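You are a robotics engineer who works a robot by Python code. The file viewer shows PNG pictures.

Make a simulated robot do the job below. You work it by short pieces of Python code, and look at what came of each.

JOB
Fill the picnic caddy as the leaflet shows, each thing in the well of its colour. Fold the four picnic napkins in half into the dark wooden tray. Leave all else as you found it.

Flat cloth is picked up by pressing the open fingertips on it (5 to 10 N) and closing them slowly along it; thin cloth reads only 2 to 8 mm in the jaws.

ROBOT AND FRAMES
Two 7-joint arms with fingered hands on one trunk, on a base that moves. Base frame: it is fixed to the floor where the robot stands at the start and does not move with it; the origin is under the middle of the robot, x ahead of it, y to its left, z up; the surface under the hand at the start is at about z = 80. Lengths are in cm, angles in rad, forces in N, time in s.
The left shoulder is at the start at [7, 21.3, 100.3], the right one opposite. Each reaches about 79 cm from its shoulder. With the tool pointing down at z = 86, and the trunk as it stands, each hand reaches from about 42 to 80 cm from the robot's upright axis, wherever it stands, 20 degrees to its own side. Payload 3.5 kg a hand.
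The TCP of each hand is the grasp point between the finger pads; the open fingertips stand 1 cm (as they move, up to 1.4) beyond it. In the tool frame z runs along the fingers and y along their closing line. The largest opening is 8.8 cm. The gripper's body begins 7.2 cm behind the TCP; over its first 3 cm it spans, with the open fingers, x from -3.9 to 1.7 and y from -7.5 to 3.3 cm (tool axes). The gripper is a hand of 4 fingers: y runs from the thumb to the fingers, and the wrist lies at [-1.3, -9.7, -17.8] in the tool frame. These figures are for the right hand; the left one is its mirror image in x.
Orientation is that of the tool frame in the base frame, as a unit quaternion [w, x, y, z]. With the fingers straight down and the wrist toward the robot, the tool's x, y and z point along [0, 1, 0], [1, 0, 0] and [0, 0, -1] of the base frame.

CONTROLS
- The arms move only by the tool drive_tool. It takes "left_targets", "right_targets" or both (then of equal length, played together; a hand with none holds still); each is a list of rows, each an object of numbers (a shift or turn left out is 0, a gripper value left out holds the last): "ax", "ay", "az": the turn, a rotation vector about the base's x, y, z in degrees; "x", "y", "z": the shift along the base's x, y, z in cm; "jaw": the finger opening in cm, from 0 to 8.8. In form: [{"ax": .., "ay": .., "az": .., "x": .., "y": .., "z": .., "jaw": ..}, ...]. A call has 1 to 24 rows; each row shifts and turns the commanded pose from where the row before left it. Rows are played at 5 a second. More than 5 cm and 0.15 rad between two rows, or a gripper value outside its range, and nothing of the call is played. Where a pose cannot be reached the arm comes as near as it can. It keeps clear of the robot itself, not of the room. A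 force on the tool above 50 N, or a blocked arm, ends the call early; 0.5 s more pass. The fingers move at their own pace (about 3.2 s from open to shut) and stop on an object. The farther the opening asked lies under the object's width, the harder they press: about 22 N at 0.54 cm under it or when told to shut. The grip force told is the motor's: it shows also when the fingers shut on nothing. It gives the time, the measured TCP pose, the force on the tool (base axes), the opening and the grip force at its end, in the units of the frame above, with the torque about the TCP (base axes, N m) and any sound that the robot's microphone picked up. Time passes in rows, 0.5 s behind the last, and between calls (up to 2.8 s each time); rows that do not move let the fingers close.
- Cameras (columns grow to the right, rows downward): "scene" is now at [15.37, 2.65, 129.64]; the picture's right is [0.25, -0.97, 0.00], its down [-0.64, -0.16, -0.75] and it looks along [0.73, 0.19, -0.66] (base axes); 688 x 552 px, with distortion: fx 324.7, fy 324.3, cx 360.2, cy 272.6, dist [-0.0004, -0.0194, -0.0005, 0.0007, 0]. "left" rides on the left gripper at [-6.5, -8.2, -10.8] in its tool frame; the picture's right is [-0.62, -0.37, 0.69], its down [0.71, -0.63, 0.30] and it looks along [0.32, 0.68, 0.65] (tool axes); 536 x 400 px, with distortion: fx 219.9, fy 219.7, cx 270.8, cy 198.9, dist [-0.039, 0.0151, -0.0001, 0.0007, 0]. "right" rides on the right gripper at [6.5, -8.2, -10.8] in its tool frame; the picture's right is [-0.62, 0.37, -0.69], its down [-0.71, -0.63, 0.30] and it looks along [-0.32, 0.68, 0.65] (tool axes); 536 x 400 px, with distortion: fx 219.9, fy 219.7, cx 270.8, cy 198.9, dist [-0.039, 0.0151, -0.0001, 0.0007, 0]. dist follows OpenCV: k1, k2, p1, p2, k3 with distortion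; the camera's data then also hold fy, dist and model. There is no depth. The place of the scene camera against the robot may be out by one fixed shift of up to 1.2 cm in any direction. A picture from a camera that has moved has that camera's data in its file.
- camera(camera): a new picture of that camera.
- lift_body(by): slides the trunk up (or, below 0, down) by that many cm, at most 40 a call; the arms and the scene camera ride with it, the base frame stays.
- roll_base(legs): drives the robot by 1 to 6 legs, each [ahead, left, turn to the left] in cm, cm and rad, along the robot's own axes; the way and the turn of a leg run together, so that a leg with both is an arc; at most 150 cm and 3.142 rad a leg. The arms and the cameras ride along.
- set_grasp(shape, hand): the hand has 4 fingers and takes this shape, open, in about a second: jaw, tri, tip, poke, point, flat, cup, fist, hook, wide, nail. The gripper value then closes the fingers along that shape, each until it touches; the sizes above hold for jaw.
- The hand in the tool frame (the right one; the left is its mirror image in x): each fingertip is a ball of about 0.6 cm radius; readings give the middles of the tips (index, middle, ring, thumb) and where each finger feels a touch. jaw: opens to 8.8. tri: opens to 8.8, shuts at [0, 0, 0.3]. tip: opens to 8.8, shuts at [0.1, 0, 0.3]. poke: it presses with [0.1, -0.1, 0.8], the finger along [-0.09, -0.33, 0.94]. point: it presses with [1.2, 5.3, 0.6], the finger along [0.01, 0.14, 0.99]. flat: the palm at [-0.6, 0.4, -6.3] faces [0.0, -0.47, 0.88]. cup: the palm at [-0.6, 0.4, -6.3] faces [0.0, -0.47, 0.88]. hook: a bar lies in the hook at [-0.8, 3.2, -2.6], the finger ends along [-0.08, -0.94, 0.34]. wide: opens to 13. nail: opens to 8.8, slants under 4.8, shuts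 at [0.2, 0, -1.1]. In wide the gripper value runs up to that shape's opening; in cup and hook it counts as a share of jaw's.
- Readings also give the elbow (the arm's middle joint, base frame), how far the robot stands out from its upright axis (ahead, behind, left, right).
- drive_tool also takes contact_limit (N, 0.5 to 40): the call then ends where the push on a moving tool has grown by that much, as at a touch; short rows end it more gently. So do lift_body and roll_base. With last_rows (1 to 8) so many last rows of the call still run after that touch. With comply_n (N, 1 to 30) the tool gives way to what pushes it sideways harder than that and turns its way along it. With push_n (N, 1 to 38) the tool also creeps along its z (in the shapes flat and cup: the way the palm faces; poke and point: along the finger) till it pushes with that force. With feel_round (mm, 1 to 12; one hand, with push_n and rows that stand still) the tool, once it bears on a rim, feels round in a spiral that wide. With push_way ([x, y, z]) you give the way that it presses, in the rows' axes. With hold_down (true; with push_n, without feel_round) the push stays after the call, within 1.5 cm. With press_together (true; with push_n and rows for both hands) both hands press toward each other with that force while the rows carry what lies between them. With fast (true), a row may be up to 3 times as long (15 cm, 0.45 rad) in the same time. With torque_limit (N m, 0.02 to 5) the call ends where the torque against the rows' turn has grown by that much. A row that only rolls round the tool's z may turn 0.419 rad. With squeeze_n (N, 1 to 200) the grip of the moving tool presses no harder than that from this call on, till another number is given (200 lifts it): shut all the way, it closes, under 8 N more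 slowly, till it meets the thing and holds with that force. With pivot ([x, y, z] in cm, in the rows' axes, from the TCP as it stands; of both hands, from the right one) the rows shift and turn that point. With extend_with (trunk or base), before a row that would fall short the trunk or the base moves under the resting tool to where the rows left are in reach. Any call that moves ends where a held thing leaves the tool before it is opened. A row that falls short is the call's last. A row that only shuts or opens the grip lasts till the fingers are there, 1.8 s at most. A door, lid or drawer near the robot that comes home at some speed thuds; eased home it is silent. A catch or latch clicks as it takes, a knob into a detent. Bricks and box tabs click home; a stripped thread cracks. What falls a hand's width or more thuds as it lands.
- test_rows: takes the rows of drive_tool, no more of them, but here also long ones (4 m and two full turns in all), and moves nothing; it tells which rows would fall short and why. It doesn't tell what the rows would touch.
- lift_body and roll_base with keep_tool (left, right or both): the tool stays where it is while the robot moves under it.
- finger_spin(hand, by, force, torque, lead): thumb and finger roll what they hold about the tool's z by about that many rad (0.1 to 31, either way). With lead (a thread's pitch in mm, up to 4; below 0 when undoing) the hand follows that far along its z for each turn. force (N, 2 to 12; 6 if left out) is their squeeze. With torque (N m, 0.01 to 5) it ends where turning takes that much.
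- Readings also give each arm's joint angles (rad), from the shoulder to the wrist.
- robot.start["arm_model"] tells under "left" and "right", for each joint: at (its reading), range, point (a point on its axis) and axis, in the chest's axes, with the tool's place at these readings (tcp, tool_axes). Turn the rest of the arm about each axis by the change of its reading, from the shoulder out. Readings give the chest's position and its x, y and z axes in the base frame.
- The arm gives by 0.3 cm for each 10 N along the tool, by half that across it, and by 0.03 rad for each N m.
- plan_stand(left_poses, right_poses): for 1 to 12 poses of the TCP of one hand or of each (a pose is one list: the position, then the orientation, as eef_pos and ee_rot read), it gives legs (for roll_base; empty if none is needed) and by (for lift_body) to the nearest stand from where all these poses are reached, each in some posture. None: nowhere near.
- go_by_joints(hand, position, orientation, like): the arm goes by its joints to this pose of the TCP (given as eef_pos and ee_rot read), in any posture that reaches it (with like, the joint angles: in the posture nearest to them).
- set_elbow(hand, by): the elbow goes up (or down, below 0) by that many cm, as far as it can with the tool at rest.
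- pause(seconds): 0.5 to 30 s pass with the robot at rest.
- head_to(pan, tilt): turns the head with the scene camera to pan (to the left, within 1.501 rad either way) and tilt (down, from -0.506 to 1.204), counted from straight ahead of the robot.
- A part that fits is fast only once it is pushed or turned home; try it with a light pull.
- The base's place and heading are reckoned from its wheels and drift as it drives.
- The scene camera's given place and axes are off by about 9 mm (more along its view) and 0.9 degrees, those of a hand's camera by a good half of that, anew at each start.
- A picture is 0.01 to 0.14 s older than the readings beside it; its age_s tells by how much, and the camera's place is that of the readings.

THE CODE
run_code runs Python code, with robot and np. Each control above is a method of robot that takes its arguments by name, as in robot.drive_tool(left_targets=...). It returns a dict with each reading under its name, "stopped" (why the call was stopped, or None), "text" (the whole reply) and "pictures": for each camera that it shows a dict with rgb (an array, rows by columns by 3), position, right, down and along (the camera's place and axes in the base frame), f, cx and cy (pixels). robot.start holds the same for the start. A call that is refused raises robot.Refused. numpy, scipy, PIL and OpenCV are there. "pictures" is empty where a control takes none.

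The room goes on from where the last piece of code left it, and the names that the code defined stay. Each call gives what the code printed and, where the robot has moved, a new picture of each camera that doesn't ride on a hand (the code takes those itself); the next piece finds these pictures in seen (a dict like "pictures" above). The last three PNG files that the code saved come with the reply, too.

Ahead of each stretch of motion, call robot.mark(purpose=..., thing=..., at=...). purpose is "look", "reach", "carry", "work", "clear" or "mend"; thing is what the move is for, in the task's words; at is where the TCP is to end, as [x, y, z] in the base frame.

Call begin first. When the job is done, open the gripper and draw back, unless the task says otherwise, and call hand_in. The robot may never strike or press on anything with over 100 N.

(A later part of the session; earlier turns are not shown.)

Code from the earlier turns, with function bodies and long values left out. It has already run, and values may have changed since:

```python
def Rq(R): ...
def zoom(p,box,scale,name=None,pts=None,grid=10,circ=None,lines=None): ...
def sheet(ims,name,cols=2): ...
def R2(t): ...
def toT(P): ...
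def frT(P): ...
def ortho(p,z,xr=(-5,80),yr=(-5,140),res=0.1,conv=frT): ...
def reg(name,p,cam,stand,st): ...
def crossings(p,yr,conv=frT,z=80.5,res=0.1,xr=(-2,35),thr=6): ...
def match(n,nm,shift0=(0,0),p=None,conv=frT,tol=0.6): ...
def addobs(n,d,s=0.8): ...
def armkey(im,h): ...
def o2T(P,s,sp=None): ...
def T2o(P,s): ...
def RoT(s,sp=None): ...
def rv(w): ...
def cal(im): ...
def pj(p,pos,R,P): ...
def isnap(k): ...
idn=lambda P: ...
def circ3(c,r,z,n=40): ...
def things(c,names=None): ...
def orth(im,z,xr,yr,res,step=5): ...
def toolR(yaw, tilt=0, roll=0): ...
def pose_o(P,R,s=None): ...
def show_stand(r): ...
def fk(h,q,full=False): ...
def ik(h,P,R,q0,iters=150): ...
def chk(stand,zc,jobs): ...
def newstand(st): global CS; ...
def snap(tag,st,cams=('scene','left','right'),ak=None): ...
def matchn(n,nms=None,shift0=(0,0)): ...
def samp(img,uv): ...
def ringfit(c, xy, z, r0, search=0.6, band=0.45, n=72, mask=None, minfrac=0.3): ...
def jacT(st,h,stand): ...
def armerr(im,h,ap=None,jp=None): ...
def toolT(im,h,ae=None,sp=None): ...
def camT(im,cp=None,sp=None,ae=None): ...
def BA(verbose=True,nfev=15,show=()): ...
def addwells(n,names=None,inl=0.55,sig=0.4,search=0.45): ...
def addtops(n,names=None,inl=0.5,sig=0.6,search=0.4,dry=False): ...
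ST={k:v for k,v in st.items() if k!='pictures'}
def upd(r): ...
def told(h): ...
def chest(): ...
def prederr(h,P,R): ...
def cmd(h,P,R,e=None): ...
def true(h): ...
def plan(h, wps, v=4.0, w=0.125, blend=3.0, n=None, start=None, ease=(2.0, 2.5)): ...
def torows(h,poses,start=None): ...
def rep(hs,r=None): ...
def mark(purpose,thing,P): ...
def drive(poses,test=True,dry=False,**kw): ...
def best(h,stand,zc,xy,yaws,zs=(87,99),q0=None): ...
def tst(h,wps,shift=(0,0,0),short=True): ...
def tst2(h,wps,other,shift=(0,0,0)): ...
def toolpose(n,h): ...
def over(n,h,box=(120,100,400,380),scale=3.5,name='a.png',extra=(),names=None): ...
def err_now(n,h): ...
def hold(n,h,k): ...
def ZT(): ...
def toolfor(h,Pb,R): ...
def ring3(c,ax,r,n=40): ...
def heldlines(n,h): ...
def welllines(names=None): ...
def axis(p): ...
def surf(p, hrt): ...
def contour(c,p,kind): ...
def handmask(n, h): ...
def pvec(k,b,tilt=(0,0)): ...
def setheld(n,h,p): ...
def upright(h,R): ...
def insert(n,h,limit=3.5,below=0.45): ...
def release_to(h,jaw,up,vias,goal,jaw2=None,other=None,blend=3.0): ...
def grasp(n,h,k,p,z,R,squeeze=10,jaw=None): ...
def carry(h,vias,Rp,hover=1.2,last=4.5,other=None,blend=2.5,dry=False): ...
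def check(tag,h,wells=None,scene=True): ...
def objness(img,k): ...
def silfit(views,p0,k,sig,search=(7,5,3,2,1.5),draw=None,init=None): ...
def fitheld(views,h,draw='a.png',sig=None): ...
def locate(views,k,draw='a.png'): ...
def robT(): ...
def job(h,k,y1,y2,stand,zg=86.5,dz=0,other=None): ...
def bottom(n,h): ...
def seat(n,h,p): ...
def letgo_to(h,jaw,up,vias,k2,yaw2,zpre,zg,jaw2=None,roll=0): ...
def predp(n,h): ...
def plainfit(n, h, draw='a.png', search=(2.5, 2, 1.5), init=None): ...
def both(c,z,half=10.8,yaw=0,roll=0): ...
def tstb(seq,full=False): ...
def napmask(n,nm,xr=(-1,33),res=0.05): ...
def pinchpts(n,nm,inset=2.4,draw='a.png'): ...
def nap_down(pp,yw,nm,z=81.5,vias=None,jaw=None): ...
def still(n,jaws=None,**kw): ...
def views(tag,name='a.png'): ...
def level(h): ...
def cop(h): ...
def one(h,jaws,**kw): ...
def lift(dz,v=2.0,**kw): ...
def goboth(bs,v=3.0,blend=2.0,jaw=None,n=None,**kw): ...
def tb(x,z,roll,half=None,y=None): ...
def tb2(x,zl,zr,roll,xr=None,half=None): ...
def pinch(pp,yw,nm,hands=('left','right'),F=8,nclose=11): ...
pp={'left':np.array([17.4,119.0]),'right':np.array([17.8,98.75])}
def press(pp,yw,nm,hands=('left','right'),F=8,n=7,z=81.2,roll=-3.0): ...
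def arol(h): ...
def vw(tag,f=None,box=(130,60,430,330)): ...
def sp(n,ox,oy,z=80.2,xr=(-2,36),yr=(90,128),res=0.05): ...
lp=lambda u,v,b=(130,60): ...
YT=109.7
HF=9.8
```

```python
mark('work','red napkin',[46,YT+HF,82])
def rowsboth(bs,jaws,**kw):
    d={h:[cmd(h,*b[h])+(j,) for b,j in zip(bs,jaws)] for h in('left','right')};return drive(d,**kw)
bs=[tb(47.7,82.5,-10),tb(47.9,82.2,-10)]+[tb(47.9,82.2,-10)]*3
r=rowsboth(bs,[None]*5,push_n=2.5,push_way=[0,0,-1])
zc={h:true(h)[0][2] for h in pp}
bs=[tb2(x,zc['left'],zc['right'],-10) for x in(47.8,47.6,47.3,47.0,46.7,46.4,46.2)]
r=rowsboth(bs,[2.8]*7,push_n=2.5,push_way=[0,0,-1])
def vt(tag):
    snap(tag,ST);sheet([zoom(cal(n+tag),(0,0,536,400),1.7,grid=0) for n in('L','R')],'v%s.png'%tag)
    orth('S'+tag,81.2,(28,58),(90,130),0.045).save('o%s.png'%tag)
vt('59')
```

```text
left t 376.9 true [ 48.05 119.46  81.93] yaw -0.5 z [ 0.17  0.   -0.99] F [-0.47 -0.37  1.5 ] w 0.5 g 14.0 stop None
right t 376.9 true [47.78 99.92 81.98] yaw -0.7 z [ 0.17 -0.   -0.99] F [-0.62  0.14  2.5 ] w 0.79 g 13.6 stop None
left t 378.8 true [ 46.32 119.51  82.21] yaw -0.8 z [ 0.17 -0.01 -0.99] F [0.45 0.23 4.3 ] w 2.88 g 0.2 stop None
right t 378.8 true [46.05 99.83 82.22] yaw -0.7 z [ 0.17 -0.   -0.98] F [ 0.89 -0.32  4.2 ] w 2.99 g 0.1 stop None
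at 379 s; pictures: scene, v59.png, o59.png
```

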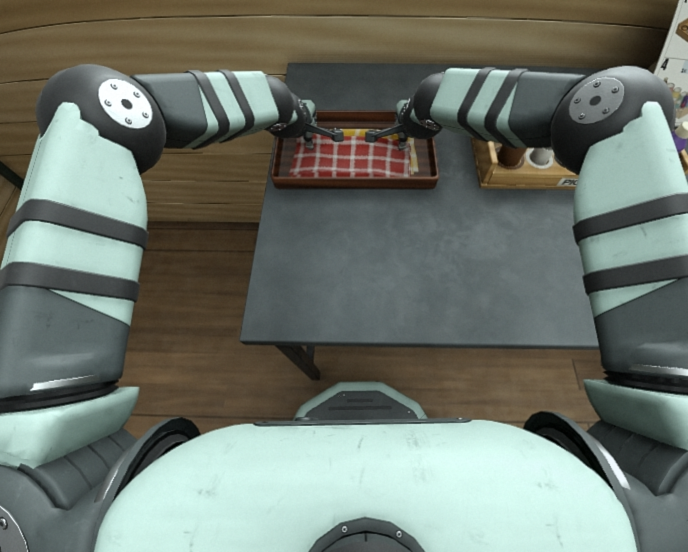

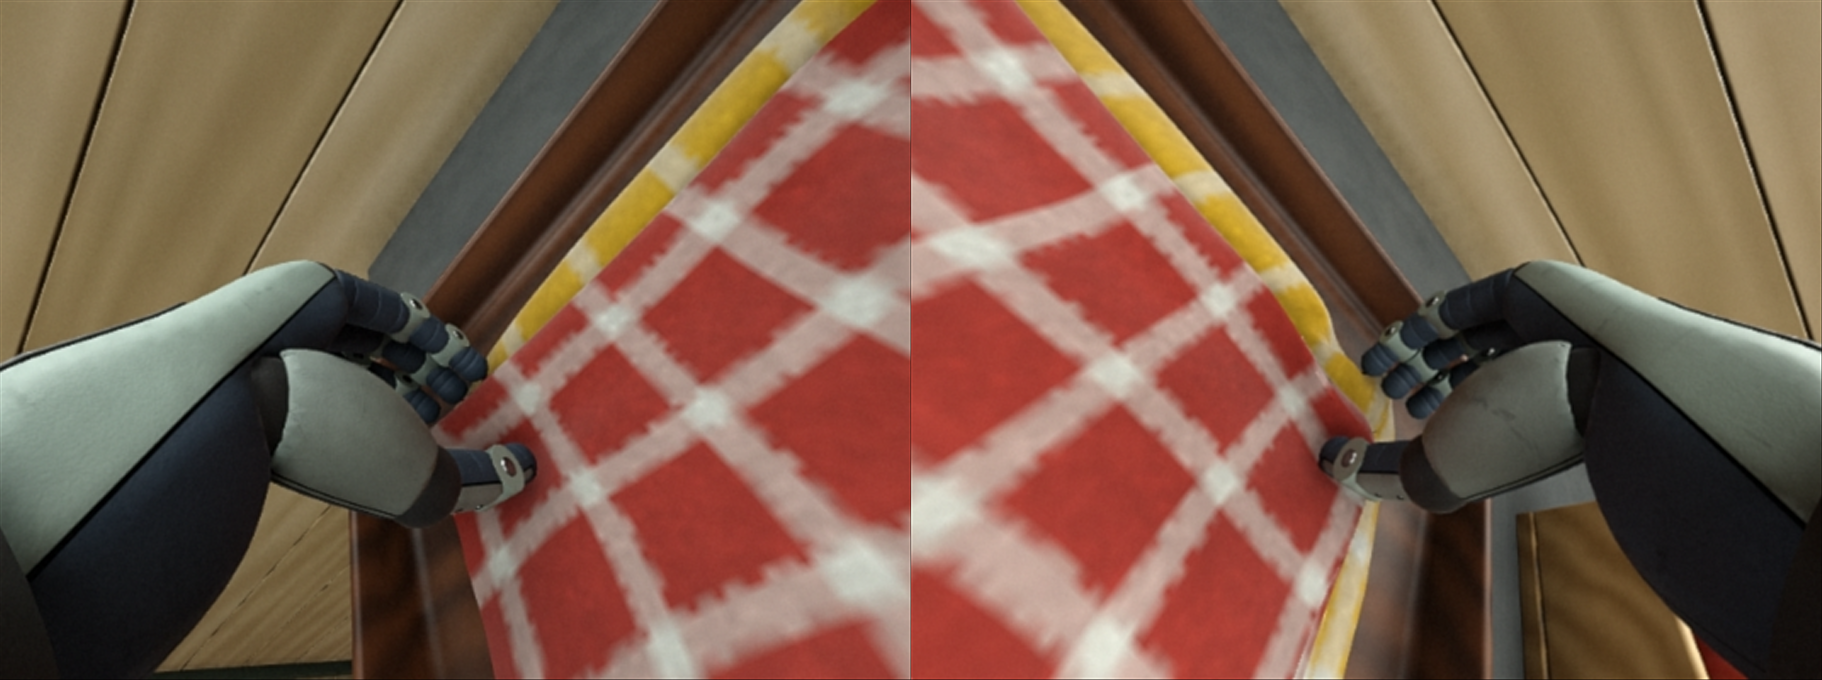

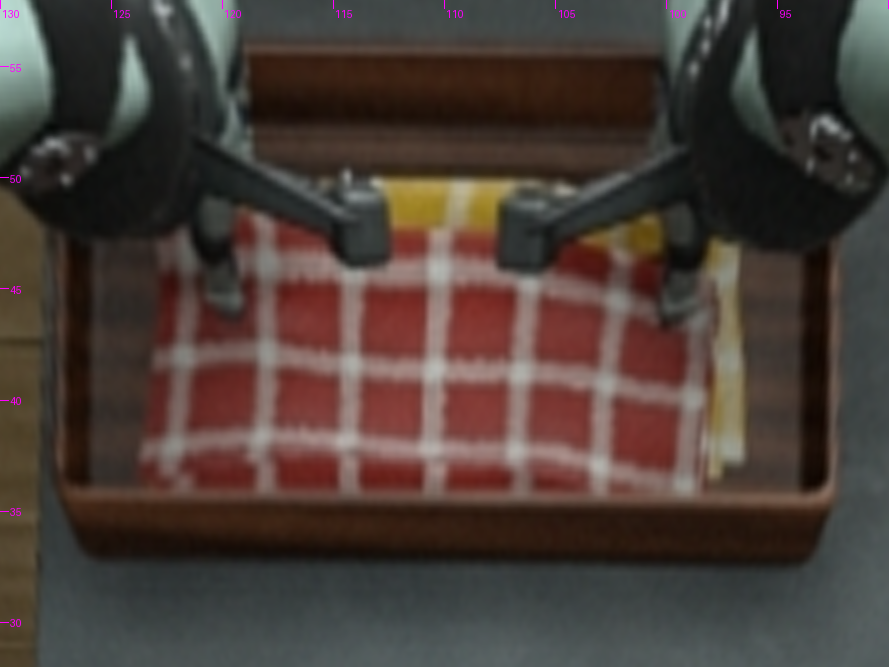

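```python
sheet([orth('L59',81.8,(34,54),(104,126),0.03,2),orth('R59',81.8,(34,54),(93,115),0.03,2)],'o59b.png')
print(cal('L59')['position'],cal('R59')['position'],cal('S59')['position'])
```

```text
[ 37.19 113.83  91.  ] [ 36.42 106.26  90.71] [-11.2  109.25 134.12]
at 379 s; pictures: o59b.png
```

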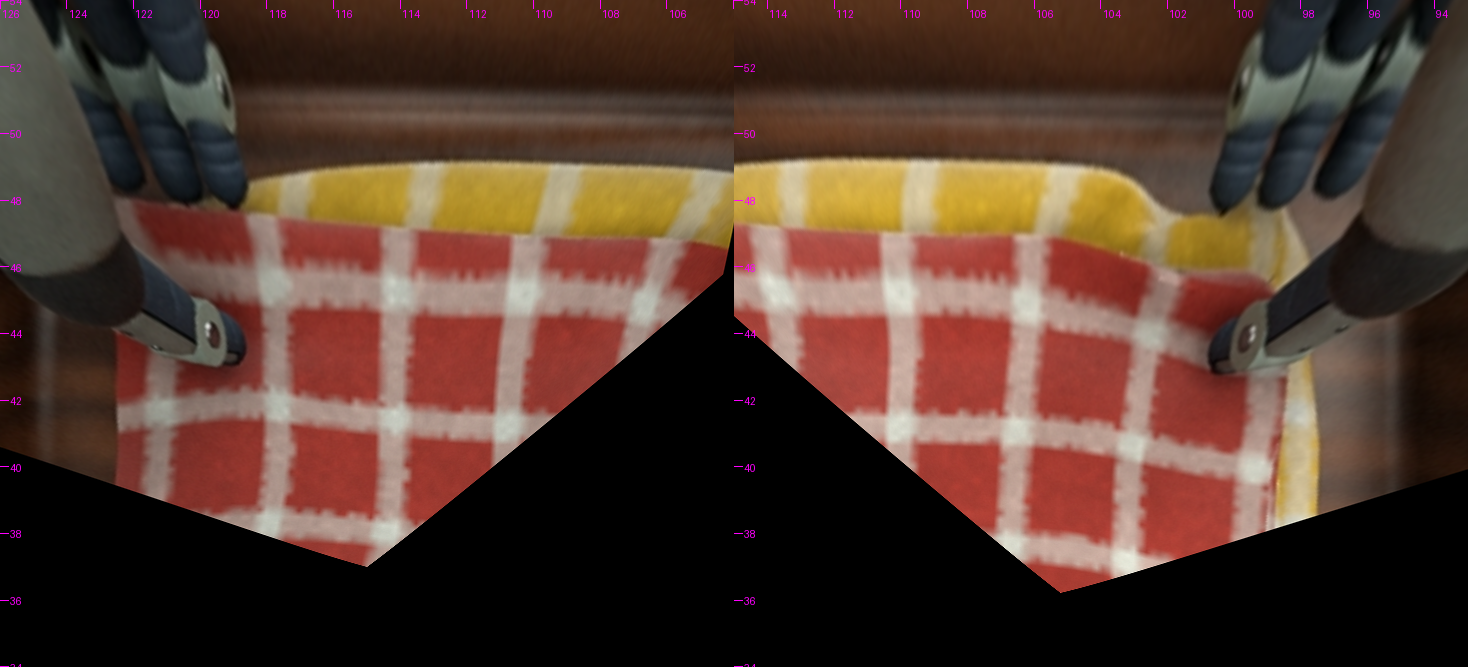

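```python
mark('mend','red napkin',[48.6,YT+HF,82.2])
zc={h:true(h)[0][2] for h in pp};x0={h:true(h)[0][0] for h in pp}
fs=[0.1,0.28,0.5,0.72,0.9,1.0]
d={h:[cmd(h,*tb2(x0['left']+2.2*f,zc['left'],zc['right'],-10,xr=x0['right']+2.7*f)[h])+((None if h=='left' else 2.0),) for f in fs] for h in pp}
r=drive(d,push_n=2.5,push_way=[0,0,-1])
mark('clear','red napkin',[38,YT+HF,99])
r=goboth([tb(48.3,86,-10),tb(44,94,-6),tb(36,100,0)],v=3.5,blend=2.5,jaw=None)
vt('60')
```

```text
left t 380.5 true [ 48.56 119.5   82.22] yaw -1.0 z [ 0.18  0.   -0.98] F [-0.16 -0.12  1.8 ] w 2.77 g 0.1 stop None
right t 380.5 true [48.6  99.95 82.16] yaw -0.7 z [ 0.17 -0.   -0.98] F [-1.05  0.19  3.8 ] w 2.02 g 0.1 stop None
left t 382.8 true [ 36.2  119.53  99.91] yaw -0.3 z [ 0. -0. -1.] F [-0.28  0.03  0.3 ] w 2.81 g 0.0 stop None
right t 382.8 true [35.91 99.89 99.71] yaw -0.8 z [ 0. -0. -1.] F [ 0.34 -0.11 -0.5 ] w 1.87 g 0.2 stop None
at 383 s; pictures: scene, v60.png, o60.png
```

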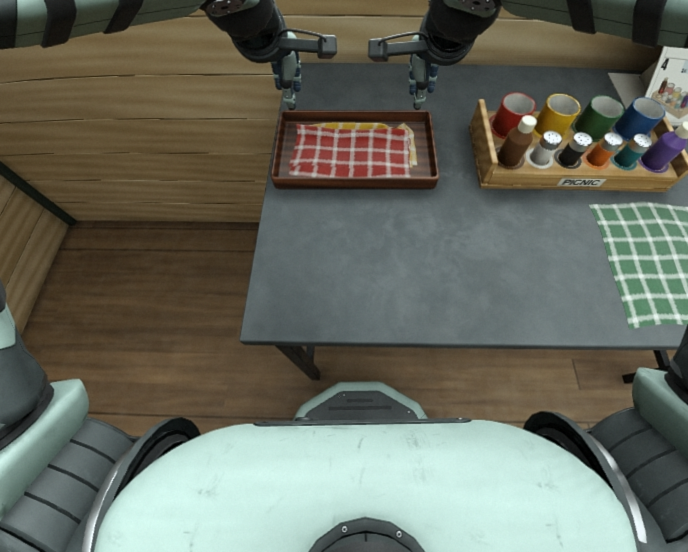

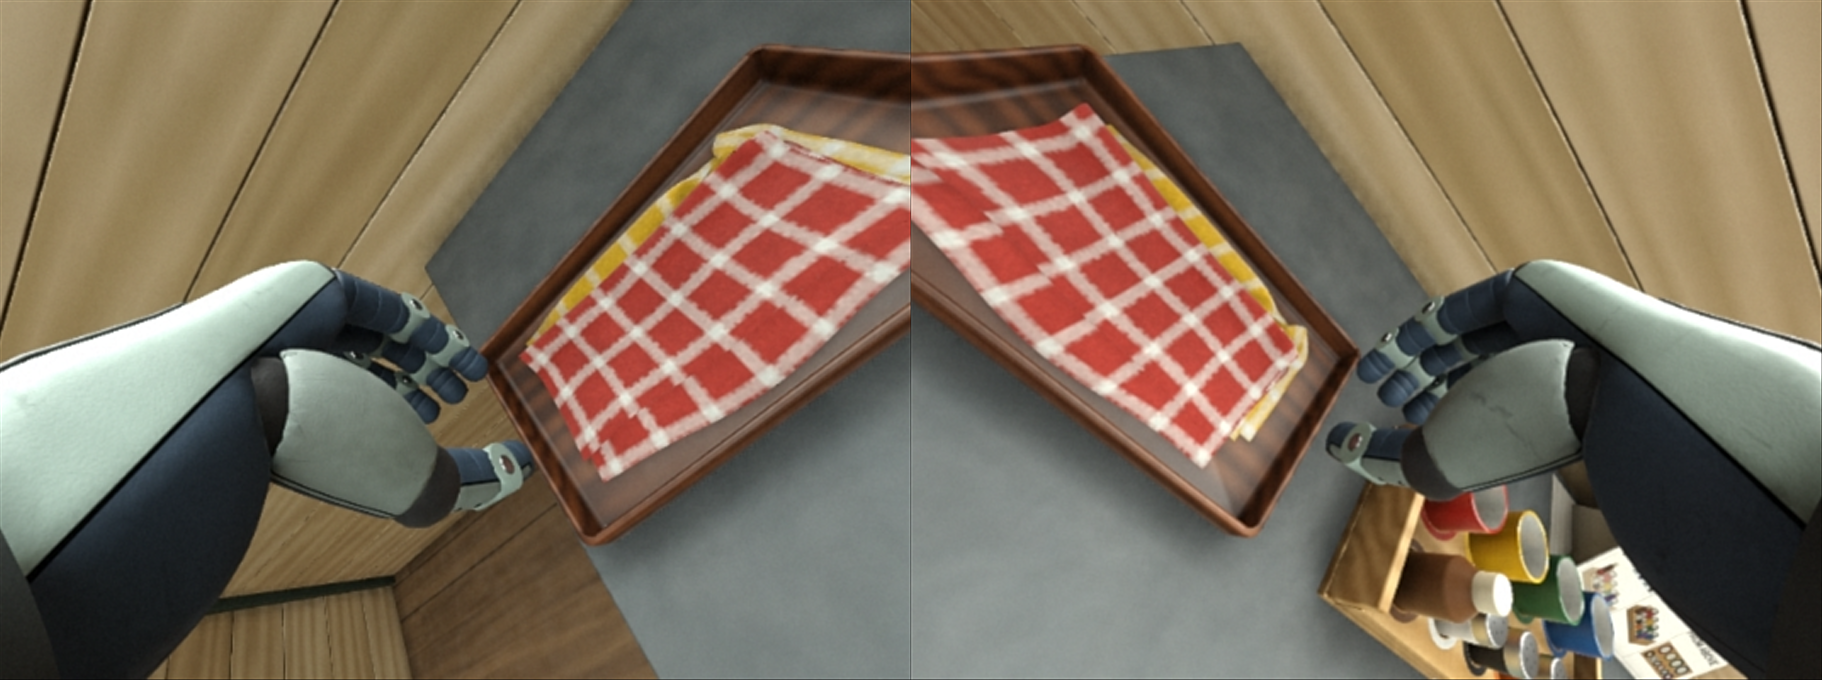

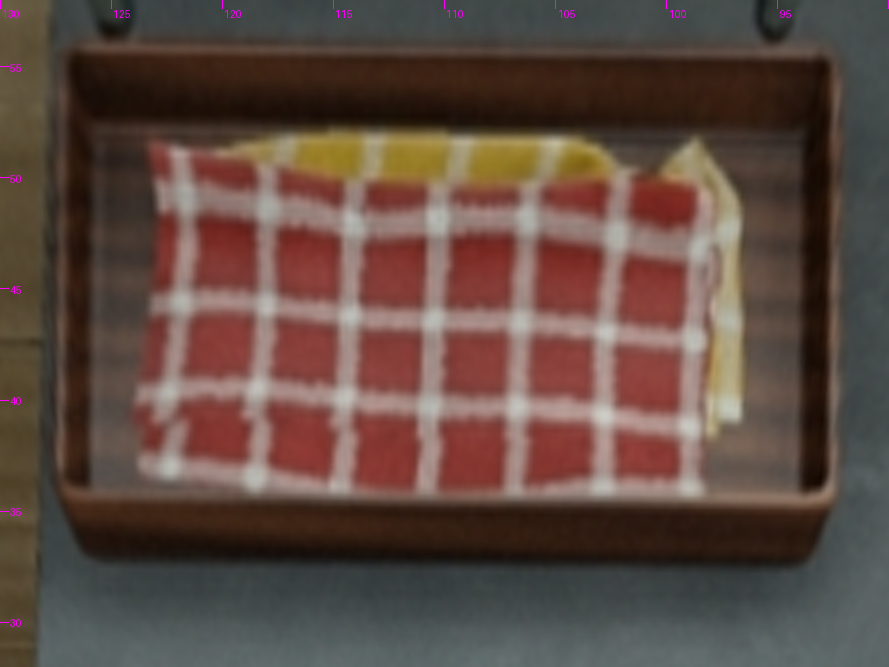

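```python
sheet([orth('L60',81.0,(31,55),(94,128),0.04,2),orth('R60',81.0,(31,55),(94,128),0.04,2)],'o60b.png')
print(robT())
```

```text
(array([-23.96, 108.95,   0.  ]), np.float64(0.013384571270888958))
at 383 s; pictures: o60b.png
```

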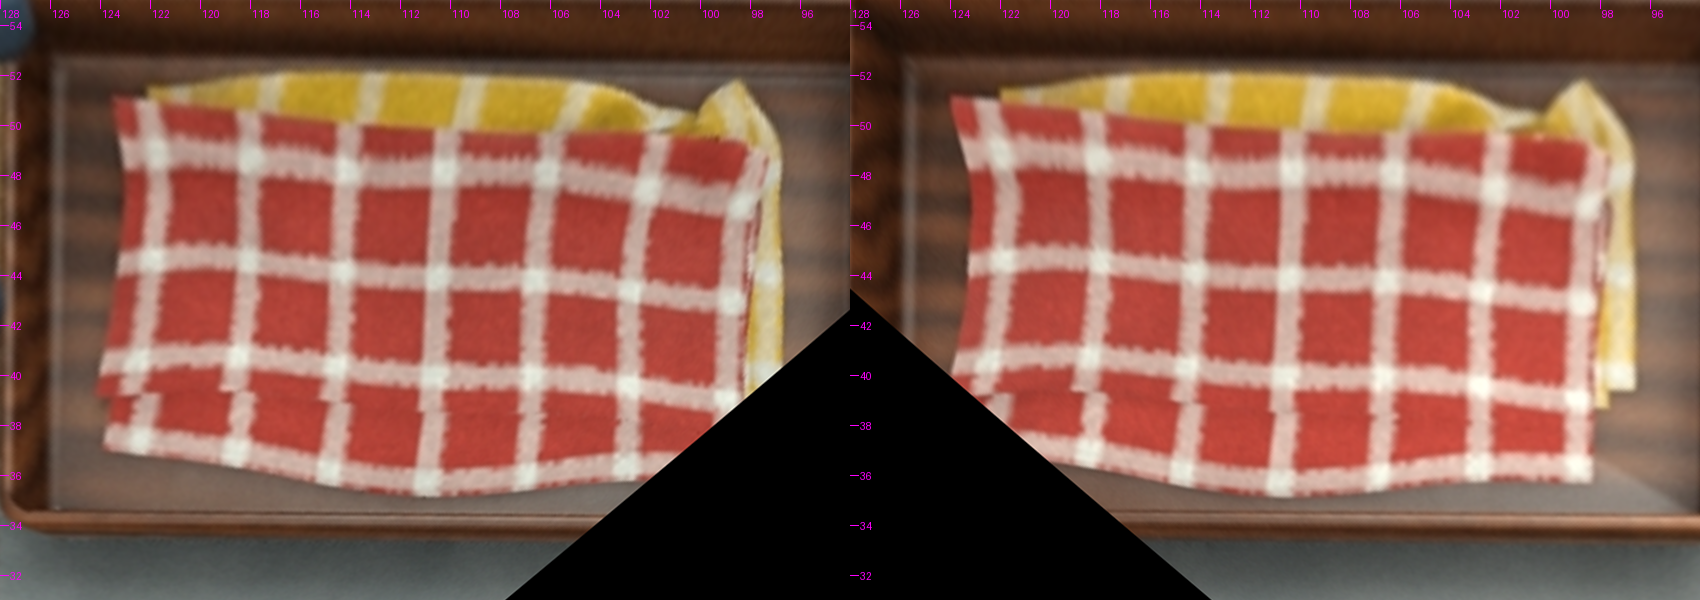

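```python
def rollto(x,y,k=1.0,hd=None,**kw):
    p,h=robT();d=np.array([x,y])-p[:2];c,s=np.cos(h),np.sin(h)
    leg=[float(c*d[0]+s*d[1]),float((-s*d[0]+c*d[1])*k),0.0 if hd is None else float(hd-h)];print(leg)
    r=upd(robot.roll_base(legs=[leg],**kw));newstand(r);print(r['stopped'],robT());return r
mark('reach','green napkin',[36,59,100])
r=rollto(-24.4,49.4,0.985)
snap('61',ST)
matchn('S61',['green','blue']);BA(False);print(robT())
orth('S61',80.1,(-3,36),(0,68),0.05).save('o61.png')
```

```text
[-1.2332577839322092, -58.64171694260998, 0.0]
None (array([-24.44,  51.12,   0.  ]), np.float64(0.012384571270888958))
S61 green 44 45 [-0.15 -0.38]
S61 blue 49 55 [-0.3  -0.64]
BA chi2 177/3444 table 80.01 plate 84.57 {}
(array([-24.83,  50.95,   0.  ]), np.float64(0.007869575782232888))
at 387 s; pictures: scene, o61.png
```

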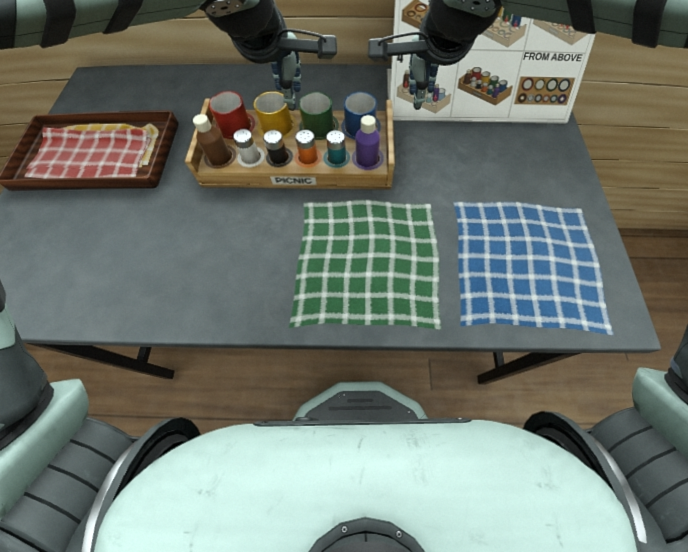

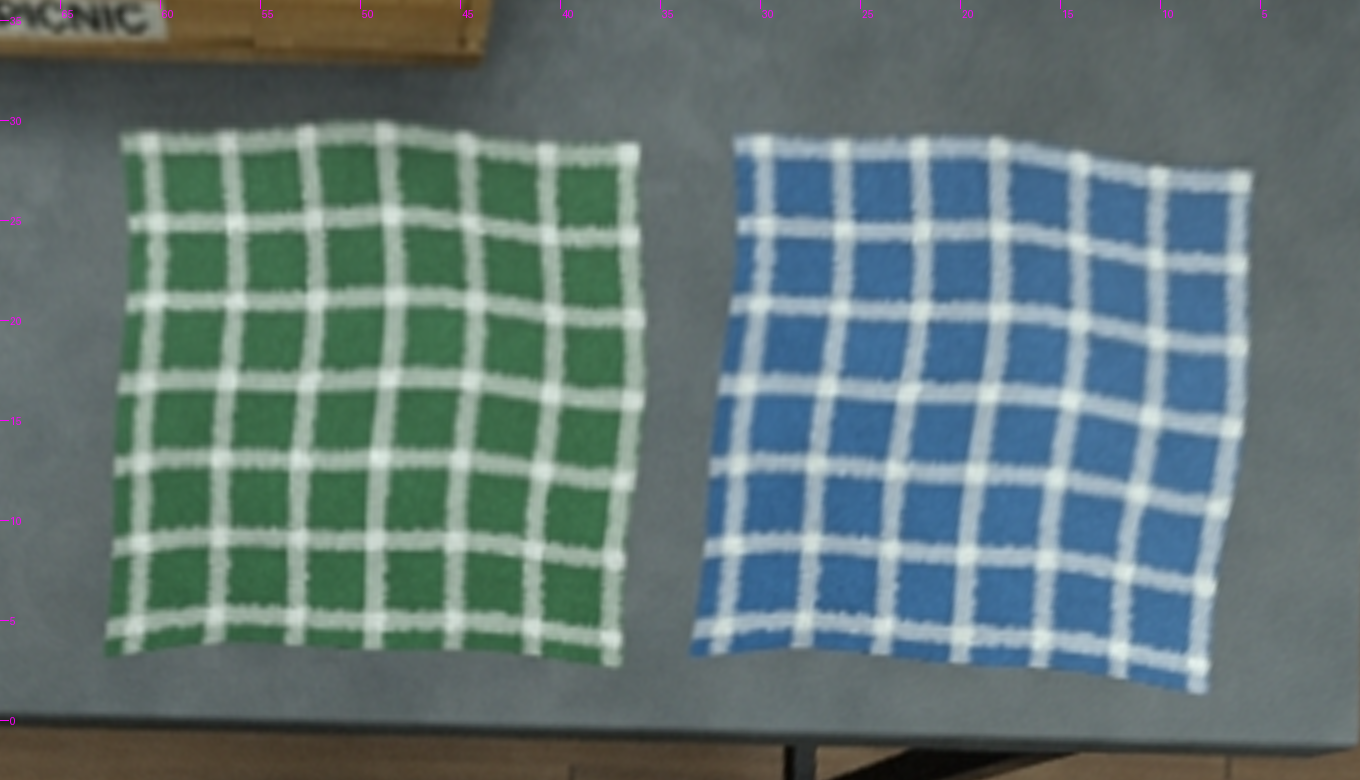

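```python
pp={'left':np.array([17.6,58.85]),'right':np.array([17.05,39.05])};yw=-1.6
def approach(pp,yw,nm,vias,z=81.5,roll=-1.2,jaw=8.8):
    mark('reach',nm+' napkin',np.r_[pp['left'],81])
    Rn=toolR(yw,0,roll);W={}
    for h in pp:
        W[h]=[cmd(h,np.r_[x,pp[h][1],zz],Rn)+(jaw,) for x,zz in vias]+[cmd(h,np.r_[pp[h],z+4],Rn)+(jaw,),cmd(h,np.r_[pp[h],z],Rn)+(jaw,)]
    n=max(len(plan(h,W[h],v=3.0,ease=(2,4))) for h in pp)
    return drive({h:plan(h,W[h],n=n,ease=(2,4)) for h in pp})
r=approach(pp,yw,'green',[(25,98.5),(19,91)])
print([ST[h+'_fingertips'] for h in pp])
r=press(pp,yw,'green',F=9,n=7,z=81.2,roll=-1.2);print([arol(h) for h in pp])
vw('62',box=(130,60,430,360))
```

```text
left t 389.7 true [17.57 58.9  81.52] yaw -1.7 z [ 0.02 -0.   -1.  ] F [-0.6  -0.21  0.5 ] w 8.6 g 0.0 stop None
right t 389.7 true [17.04 39.03 81.51] yaw -1.6 z [ 0.02 -0.   -1.  ] F [ 0.31 -0.39 -0.2 ] w 8.14 g 0.0 stop None
[[[-0.47, 5.04, 0.22], [0.85, 5.08, 0.26], [2.36, 5.01, 0.06], [-0.02, -4.99, 0.13]], [[0.51, 4.97, 0.19], [-0.95, 4.96, 0.38], [-2.29, 4.98, 0.13], [-0.04, -4.99, 0.09]]]
left t 392.4 true [17.58 58.83 80.87] yaw -1.6 z [ 0.04 -0.   -1.  ] F [-2.67  0.32  8.5 ] w 8.6 g 0.0 stop None
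right t 392.4 true [17.03 39.04 80.82] yaw -1.7 z [ 0.03 -0.   -1.  ] F [-2.5  -1.19  9.2 ] w 7.99 g 0.2 stop None
left [[-0.47, 5.04, 0.22], [0.85, 5.08, 0.26], [2.36, 5.01, 0.06], [-0.18, -5.39, -0.03]] (-8.6, 3.93) None
right [[0.51, 4.97, 0.19], [-0.85, 5.05, 0.23], [-2.29, 4.98, 0.13], [-0.05, -5.02, 0.14]] (-9.3, 3.26) None
[-2.01, -1.84]
at 395 s; pictures: scene, v62.png
```

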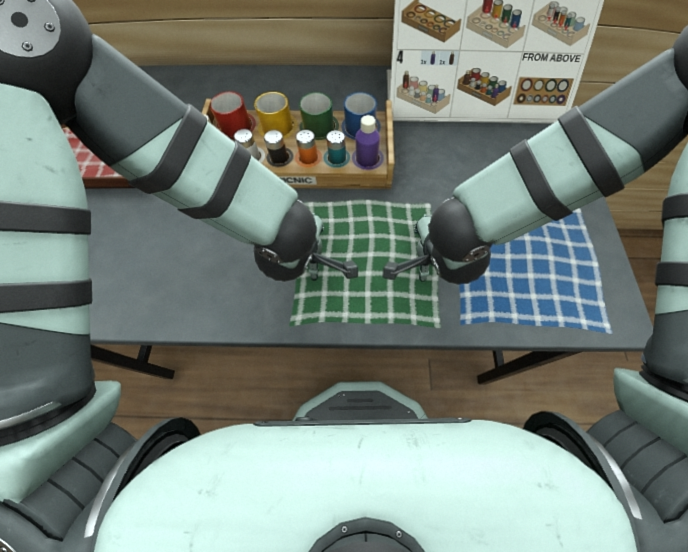

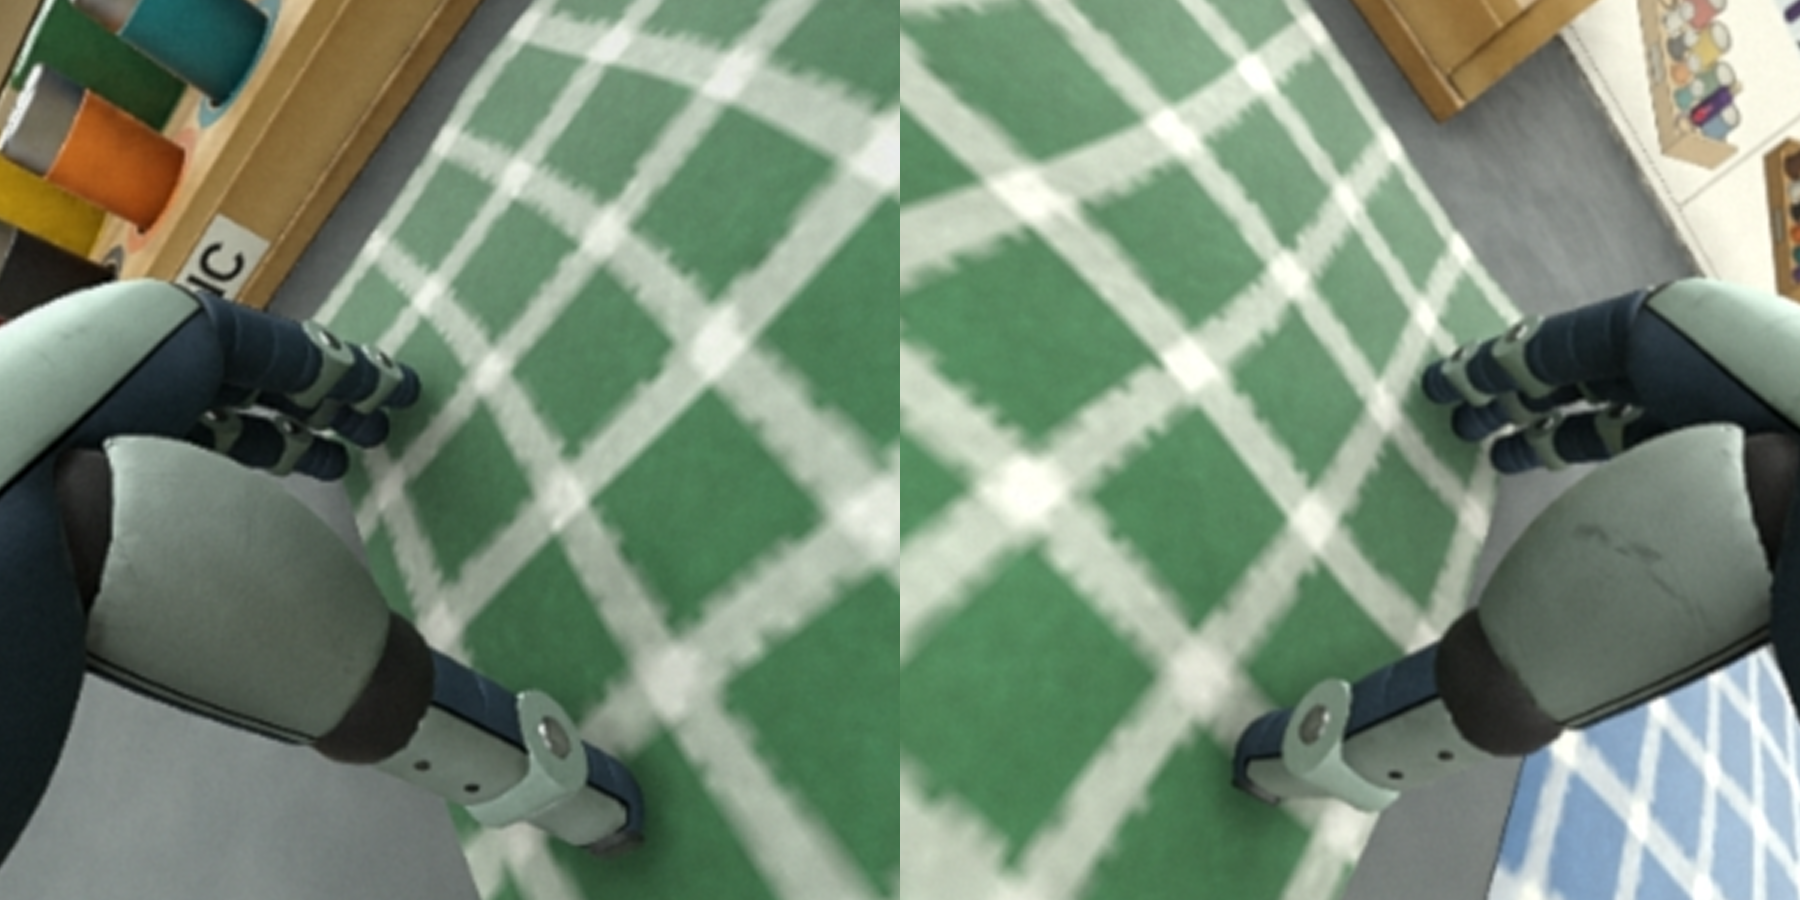

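```python
r=still(0,[7.9,7.2,6.5,5.8,5.1],squeeze_n=18)
print([cop(h) for h in pp])
vw('63',box=(130,60,430,360));orth('S63',80.1,(-2,36),(30,68),0.05).save('o63.png')
```

```text
left t 399.0 true [17.45 58.74 81.1 ] yaw -1.6 z [ 0.01 -0.   -1.  ] F [-3.12  0.09 11.9 ] w 5.0 g 17.2 stop None
right t 399.0 true [17.07 39.14 80.83] yaw -1.5 z [ 0.02 -0.   -1.  ] F [1.38 0.19 7.7 ] w 3.28 g 0.2 stop None
['left_fingertips: [[-0.54, 3.01, 0.57], [0.86, 3.12, 0.29], [2.28, 3.65, -0.02], [0.1, -2.57, 0.3]]', 'right_fingertips: [[0.53, 1.97, 0.2], [-0.87, 2.54, 0.16], [-2.3, 2.68, 0.13], [0.18, -0.89, -0.06]]']
[(-12.0, -0.49), (-7.7, 2.44)]
at 401 s; pictures: scene, v63.png, o63.png
```

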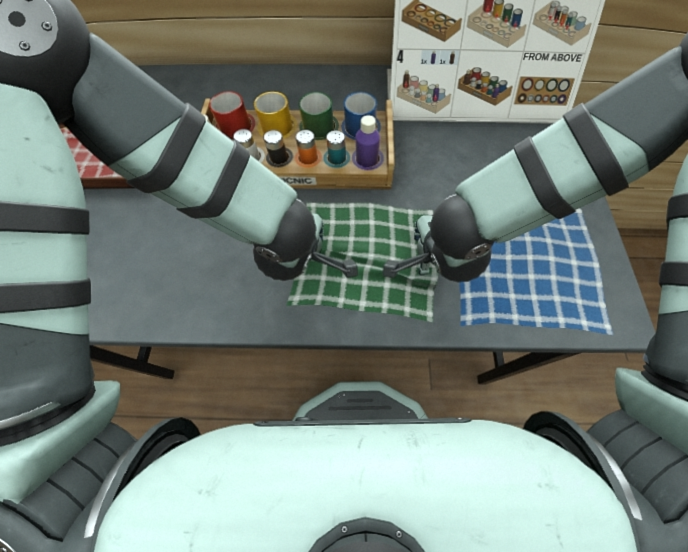

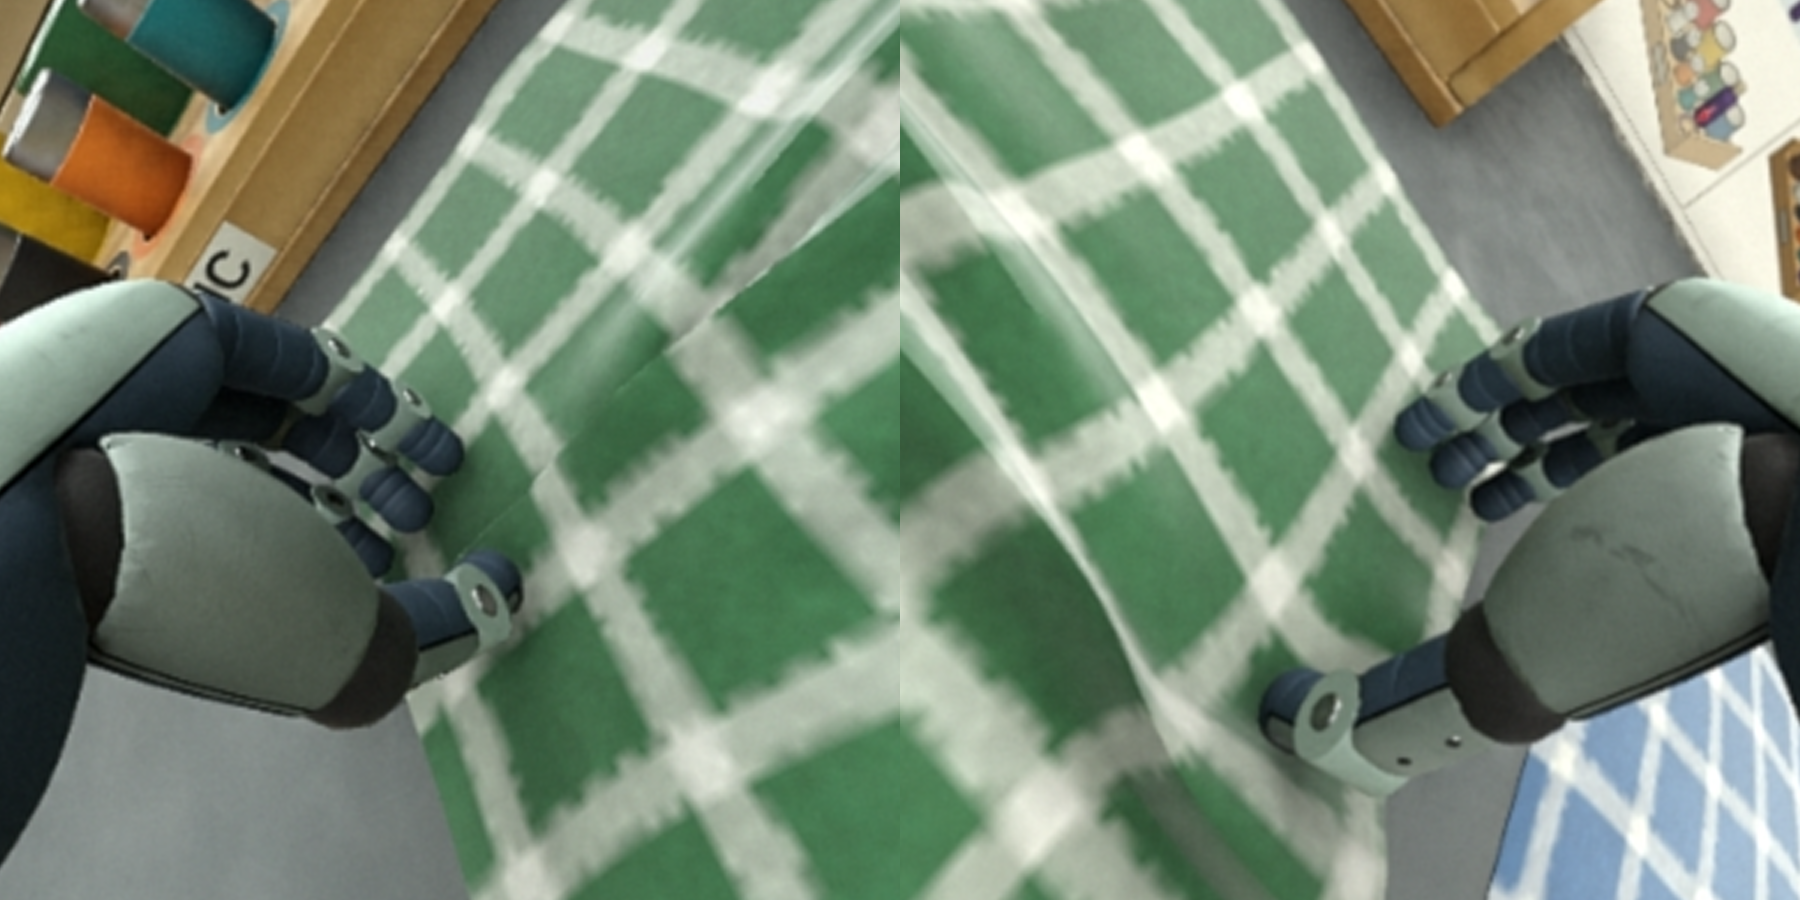

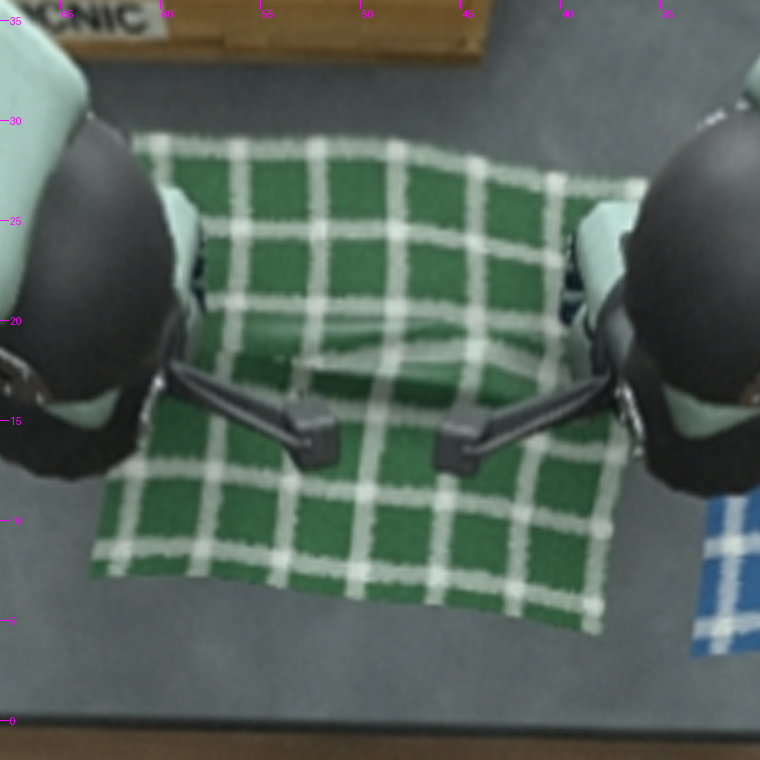

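```python
vw('64',box=(150,130,420,400));sheet([orth('L64',80.3,(6,30),(48,66),0.03,2),orth('R64',80.3,(6,30),(32,50),0.03,2)],'o64b.png')
```

```text
at 401 s; pictures: v64.png, o64b.png
```

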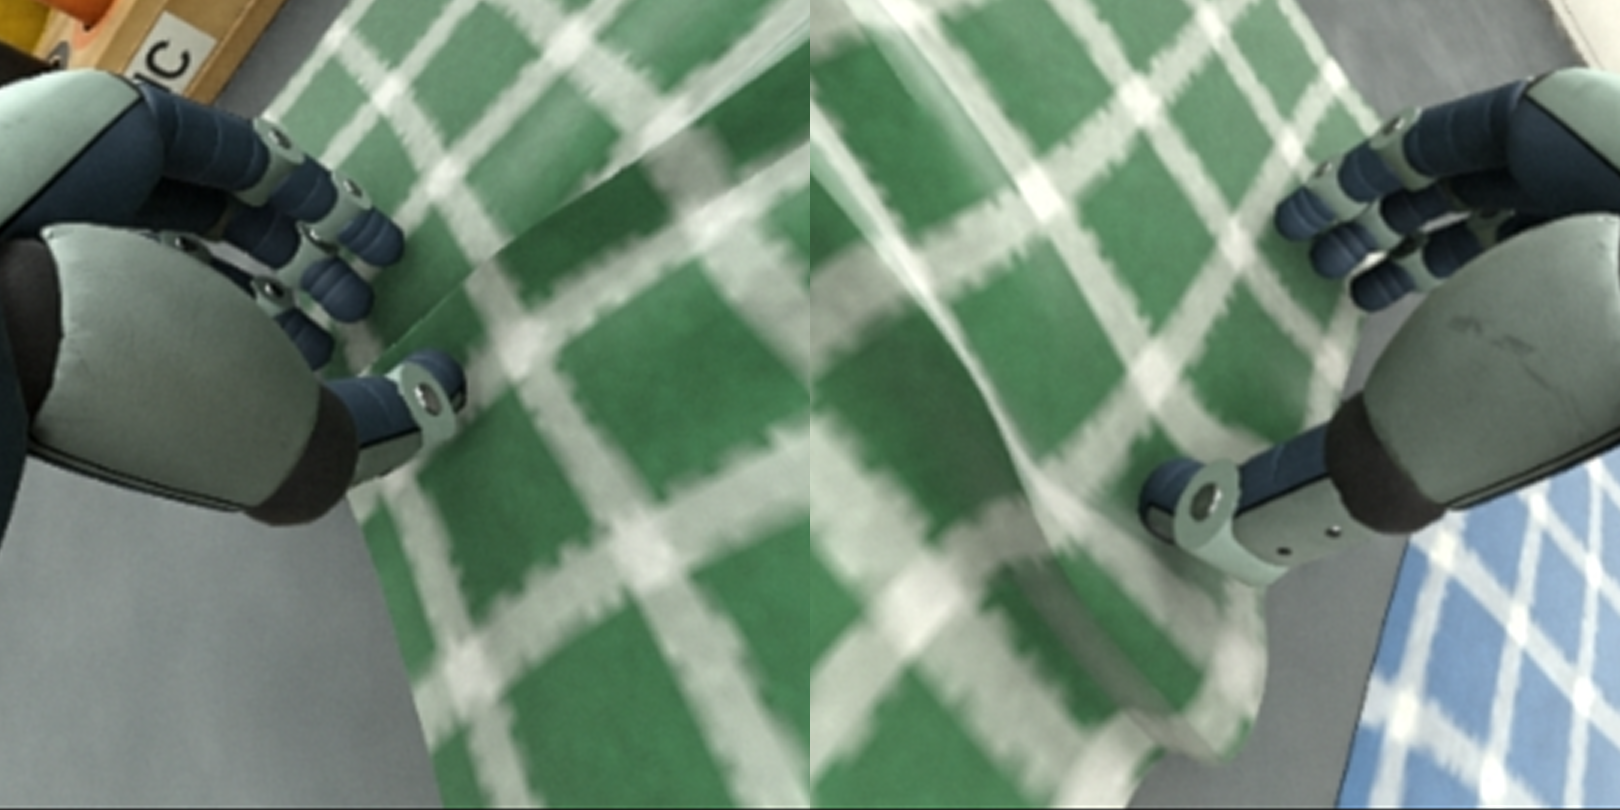

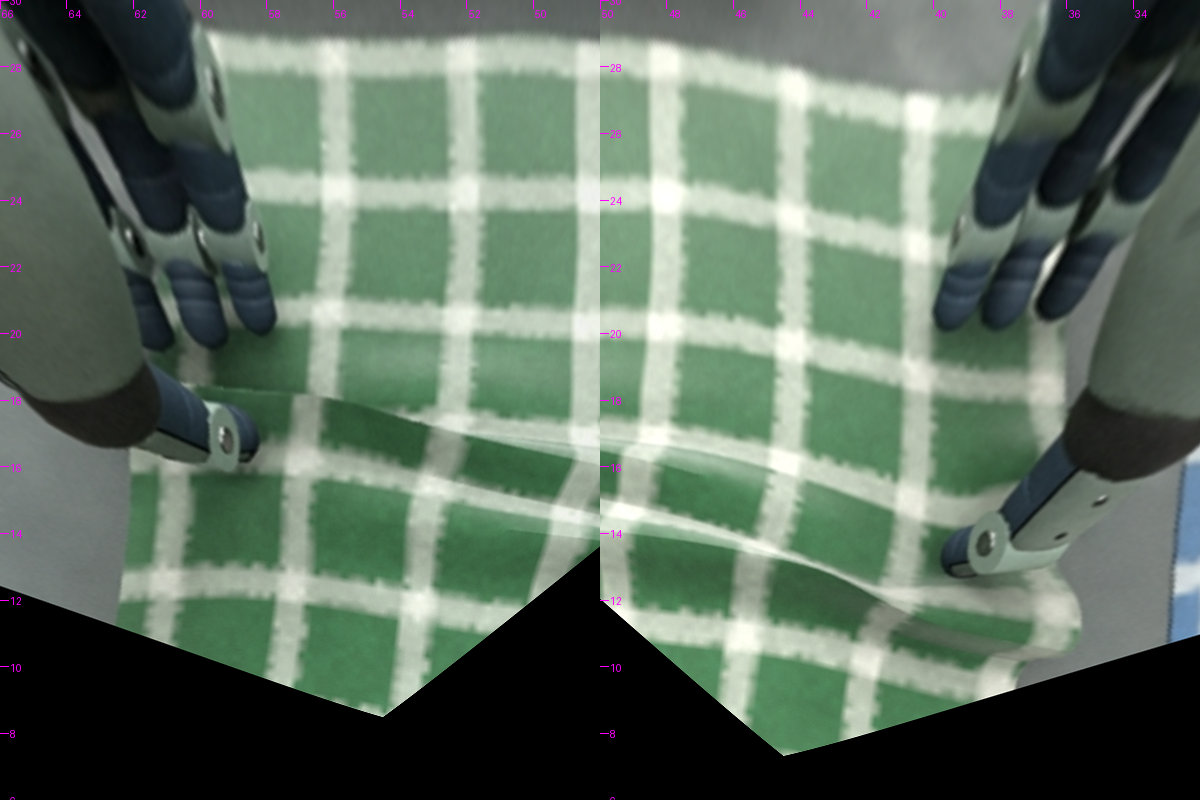

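```python
mark('mend','green napkin',[17.6,58.8,83])
d={}
for h,P in(('left',[17.6,58.7,83.0]),('right',[16.2,39.6,83.3])):
    g0=cmd(h,true(h)[0]+[0,0,1.6],toolR(yw,0,-0.7));g=cmd(h,P,toolR(yw,0,-0.7))
    q=plan(h,[(g0[0],g0[1],None),(g[0],g[1],None)],n=5,blend=1.0);d[h]=[(p,R_,None if i<2 else 5.2) for i,(p,R_,j) in enumerate(q)]
r=drive(d)
vw('65',box=(150,130,420,400));sheet([orth('L65',80.3,(6,30),(48,66),0.03,2),orth('R65',80.3,(6,30),(32,50),0.03,2),orth('S65',80.2,(2,32),(32,66),0.0375,2)],'o65b.png',3)
```

```text
['stopped in row 4 (right hand): the held thing left the tool; the commanded pose is now the measured one']
left t 401.7 true [17.6  58.77 81.95] yaw -1.6 z [ 0.02 -0.   -1.  ] F [ 0.19 -0.24  0.  ] w 4.61 g 0.0 stop stopped in row 4 (right hand): the held thing left the tool; the commanded pose is now the measured one
right t 401.7 true [16.55 39.29 82.5 ] yaw -1.7 z [ 0.01  0.   -1.  ] F [ 0.68 -0.23 -0.6 ] w 5.08 g 0.0 stop stopped in row 4 (right hand): the held thing left the tool; the commanded pose is now the measured one
at 402 s; pictures: scene, v65.png
```

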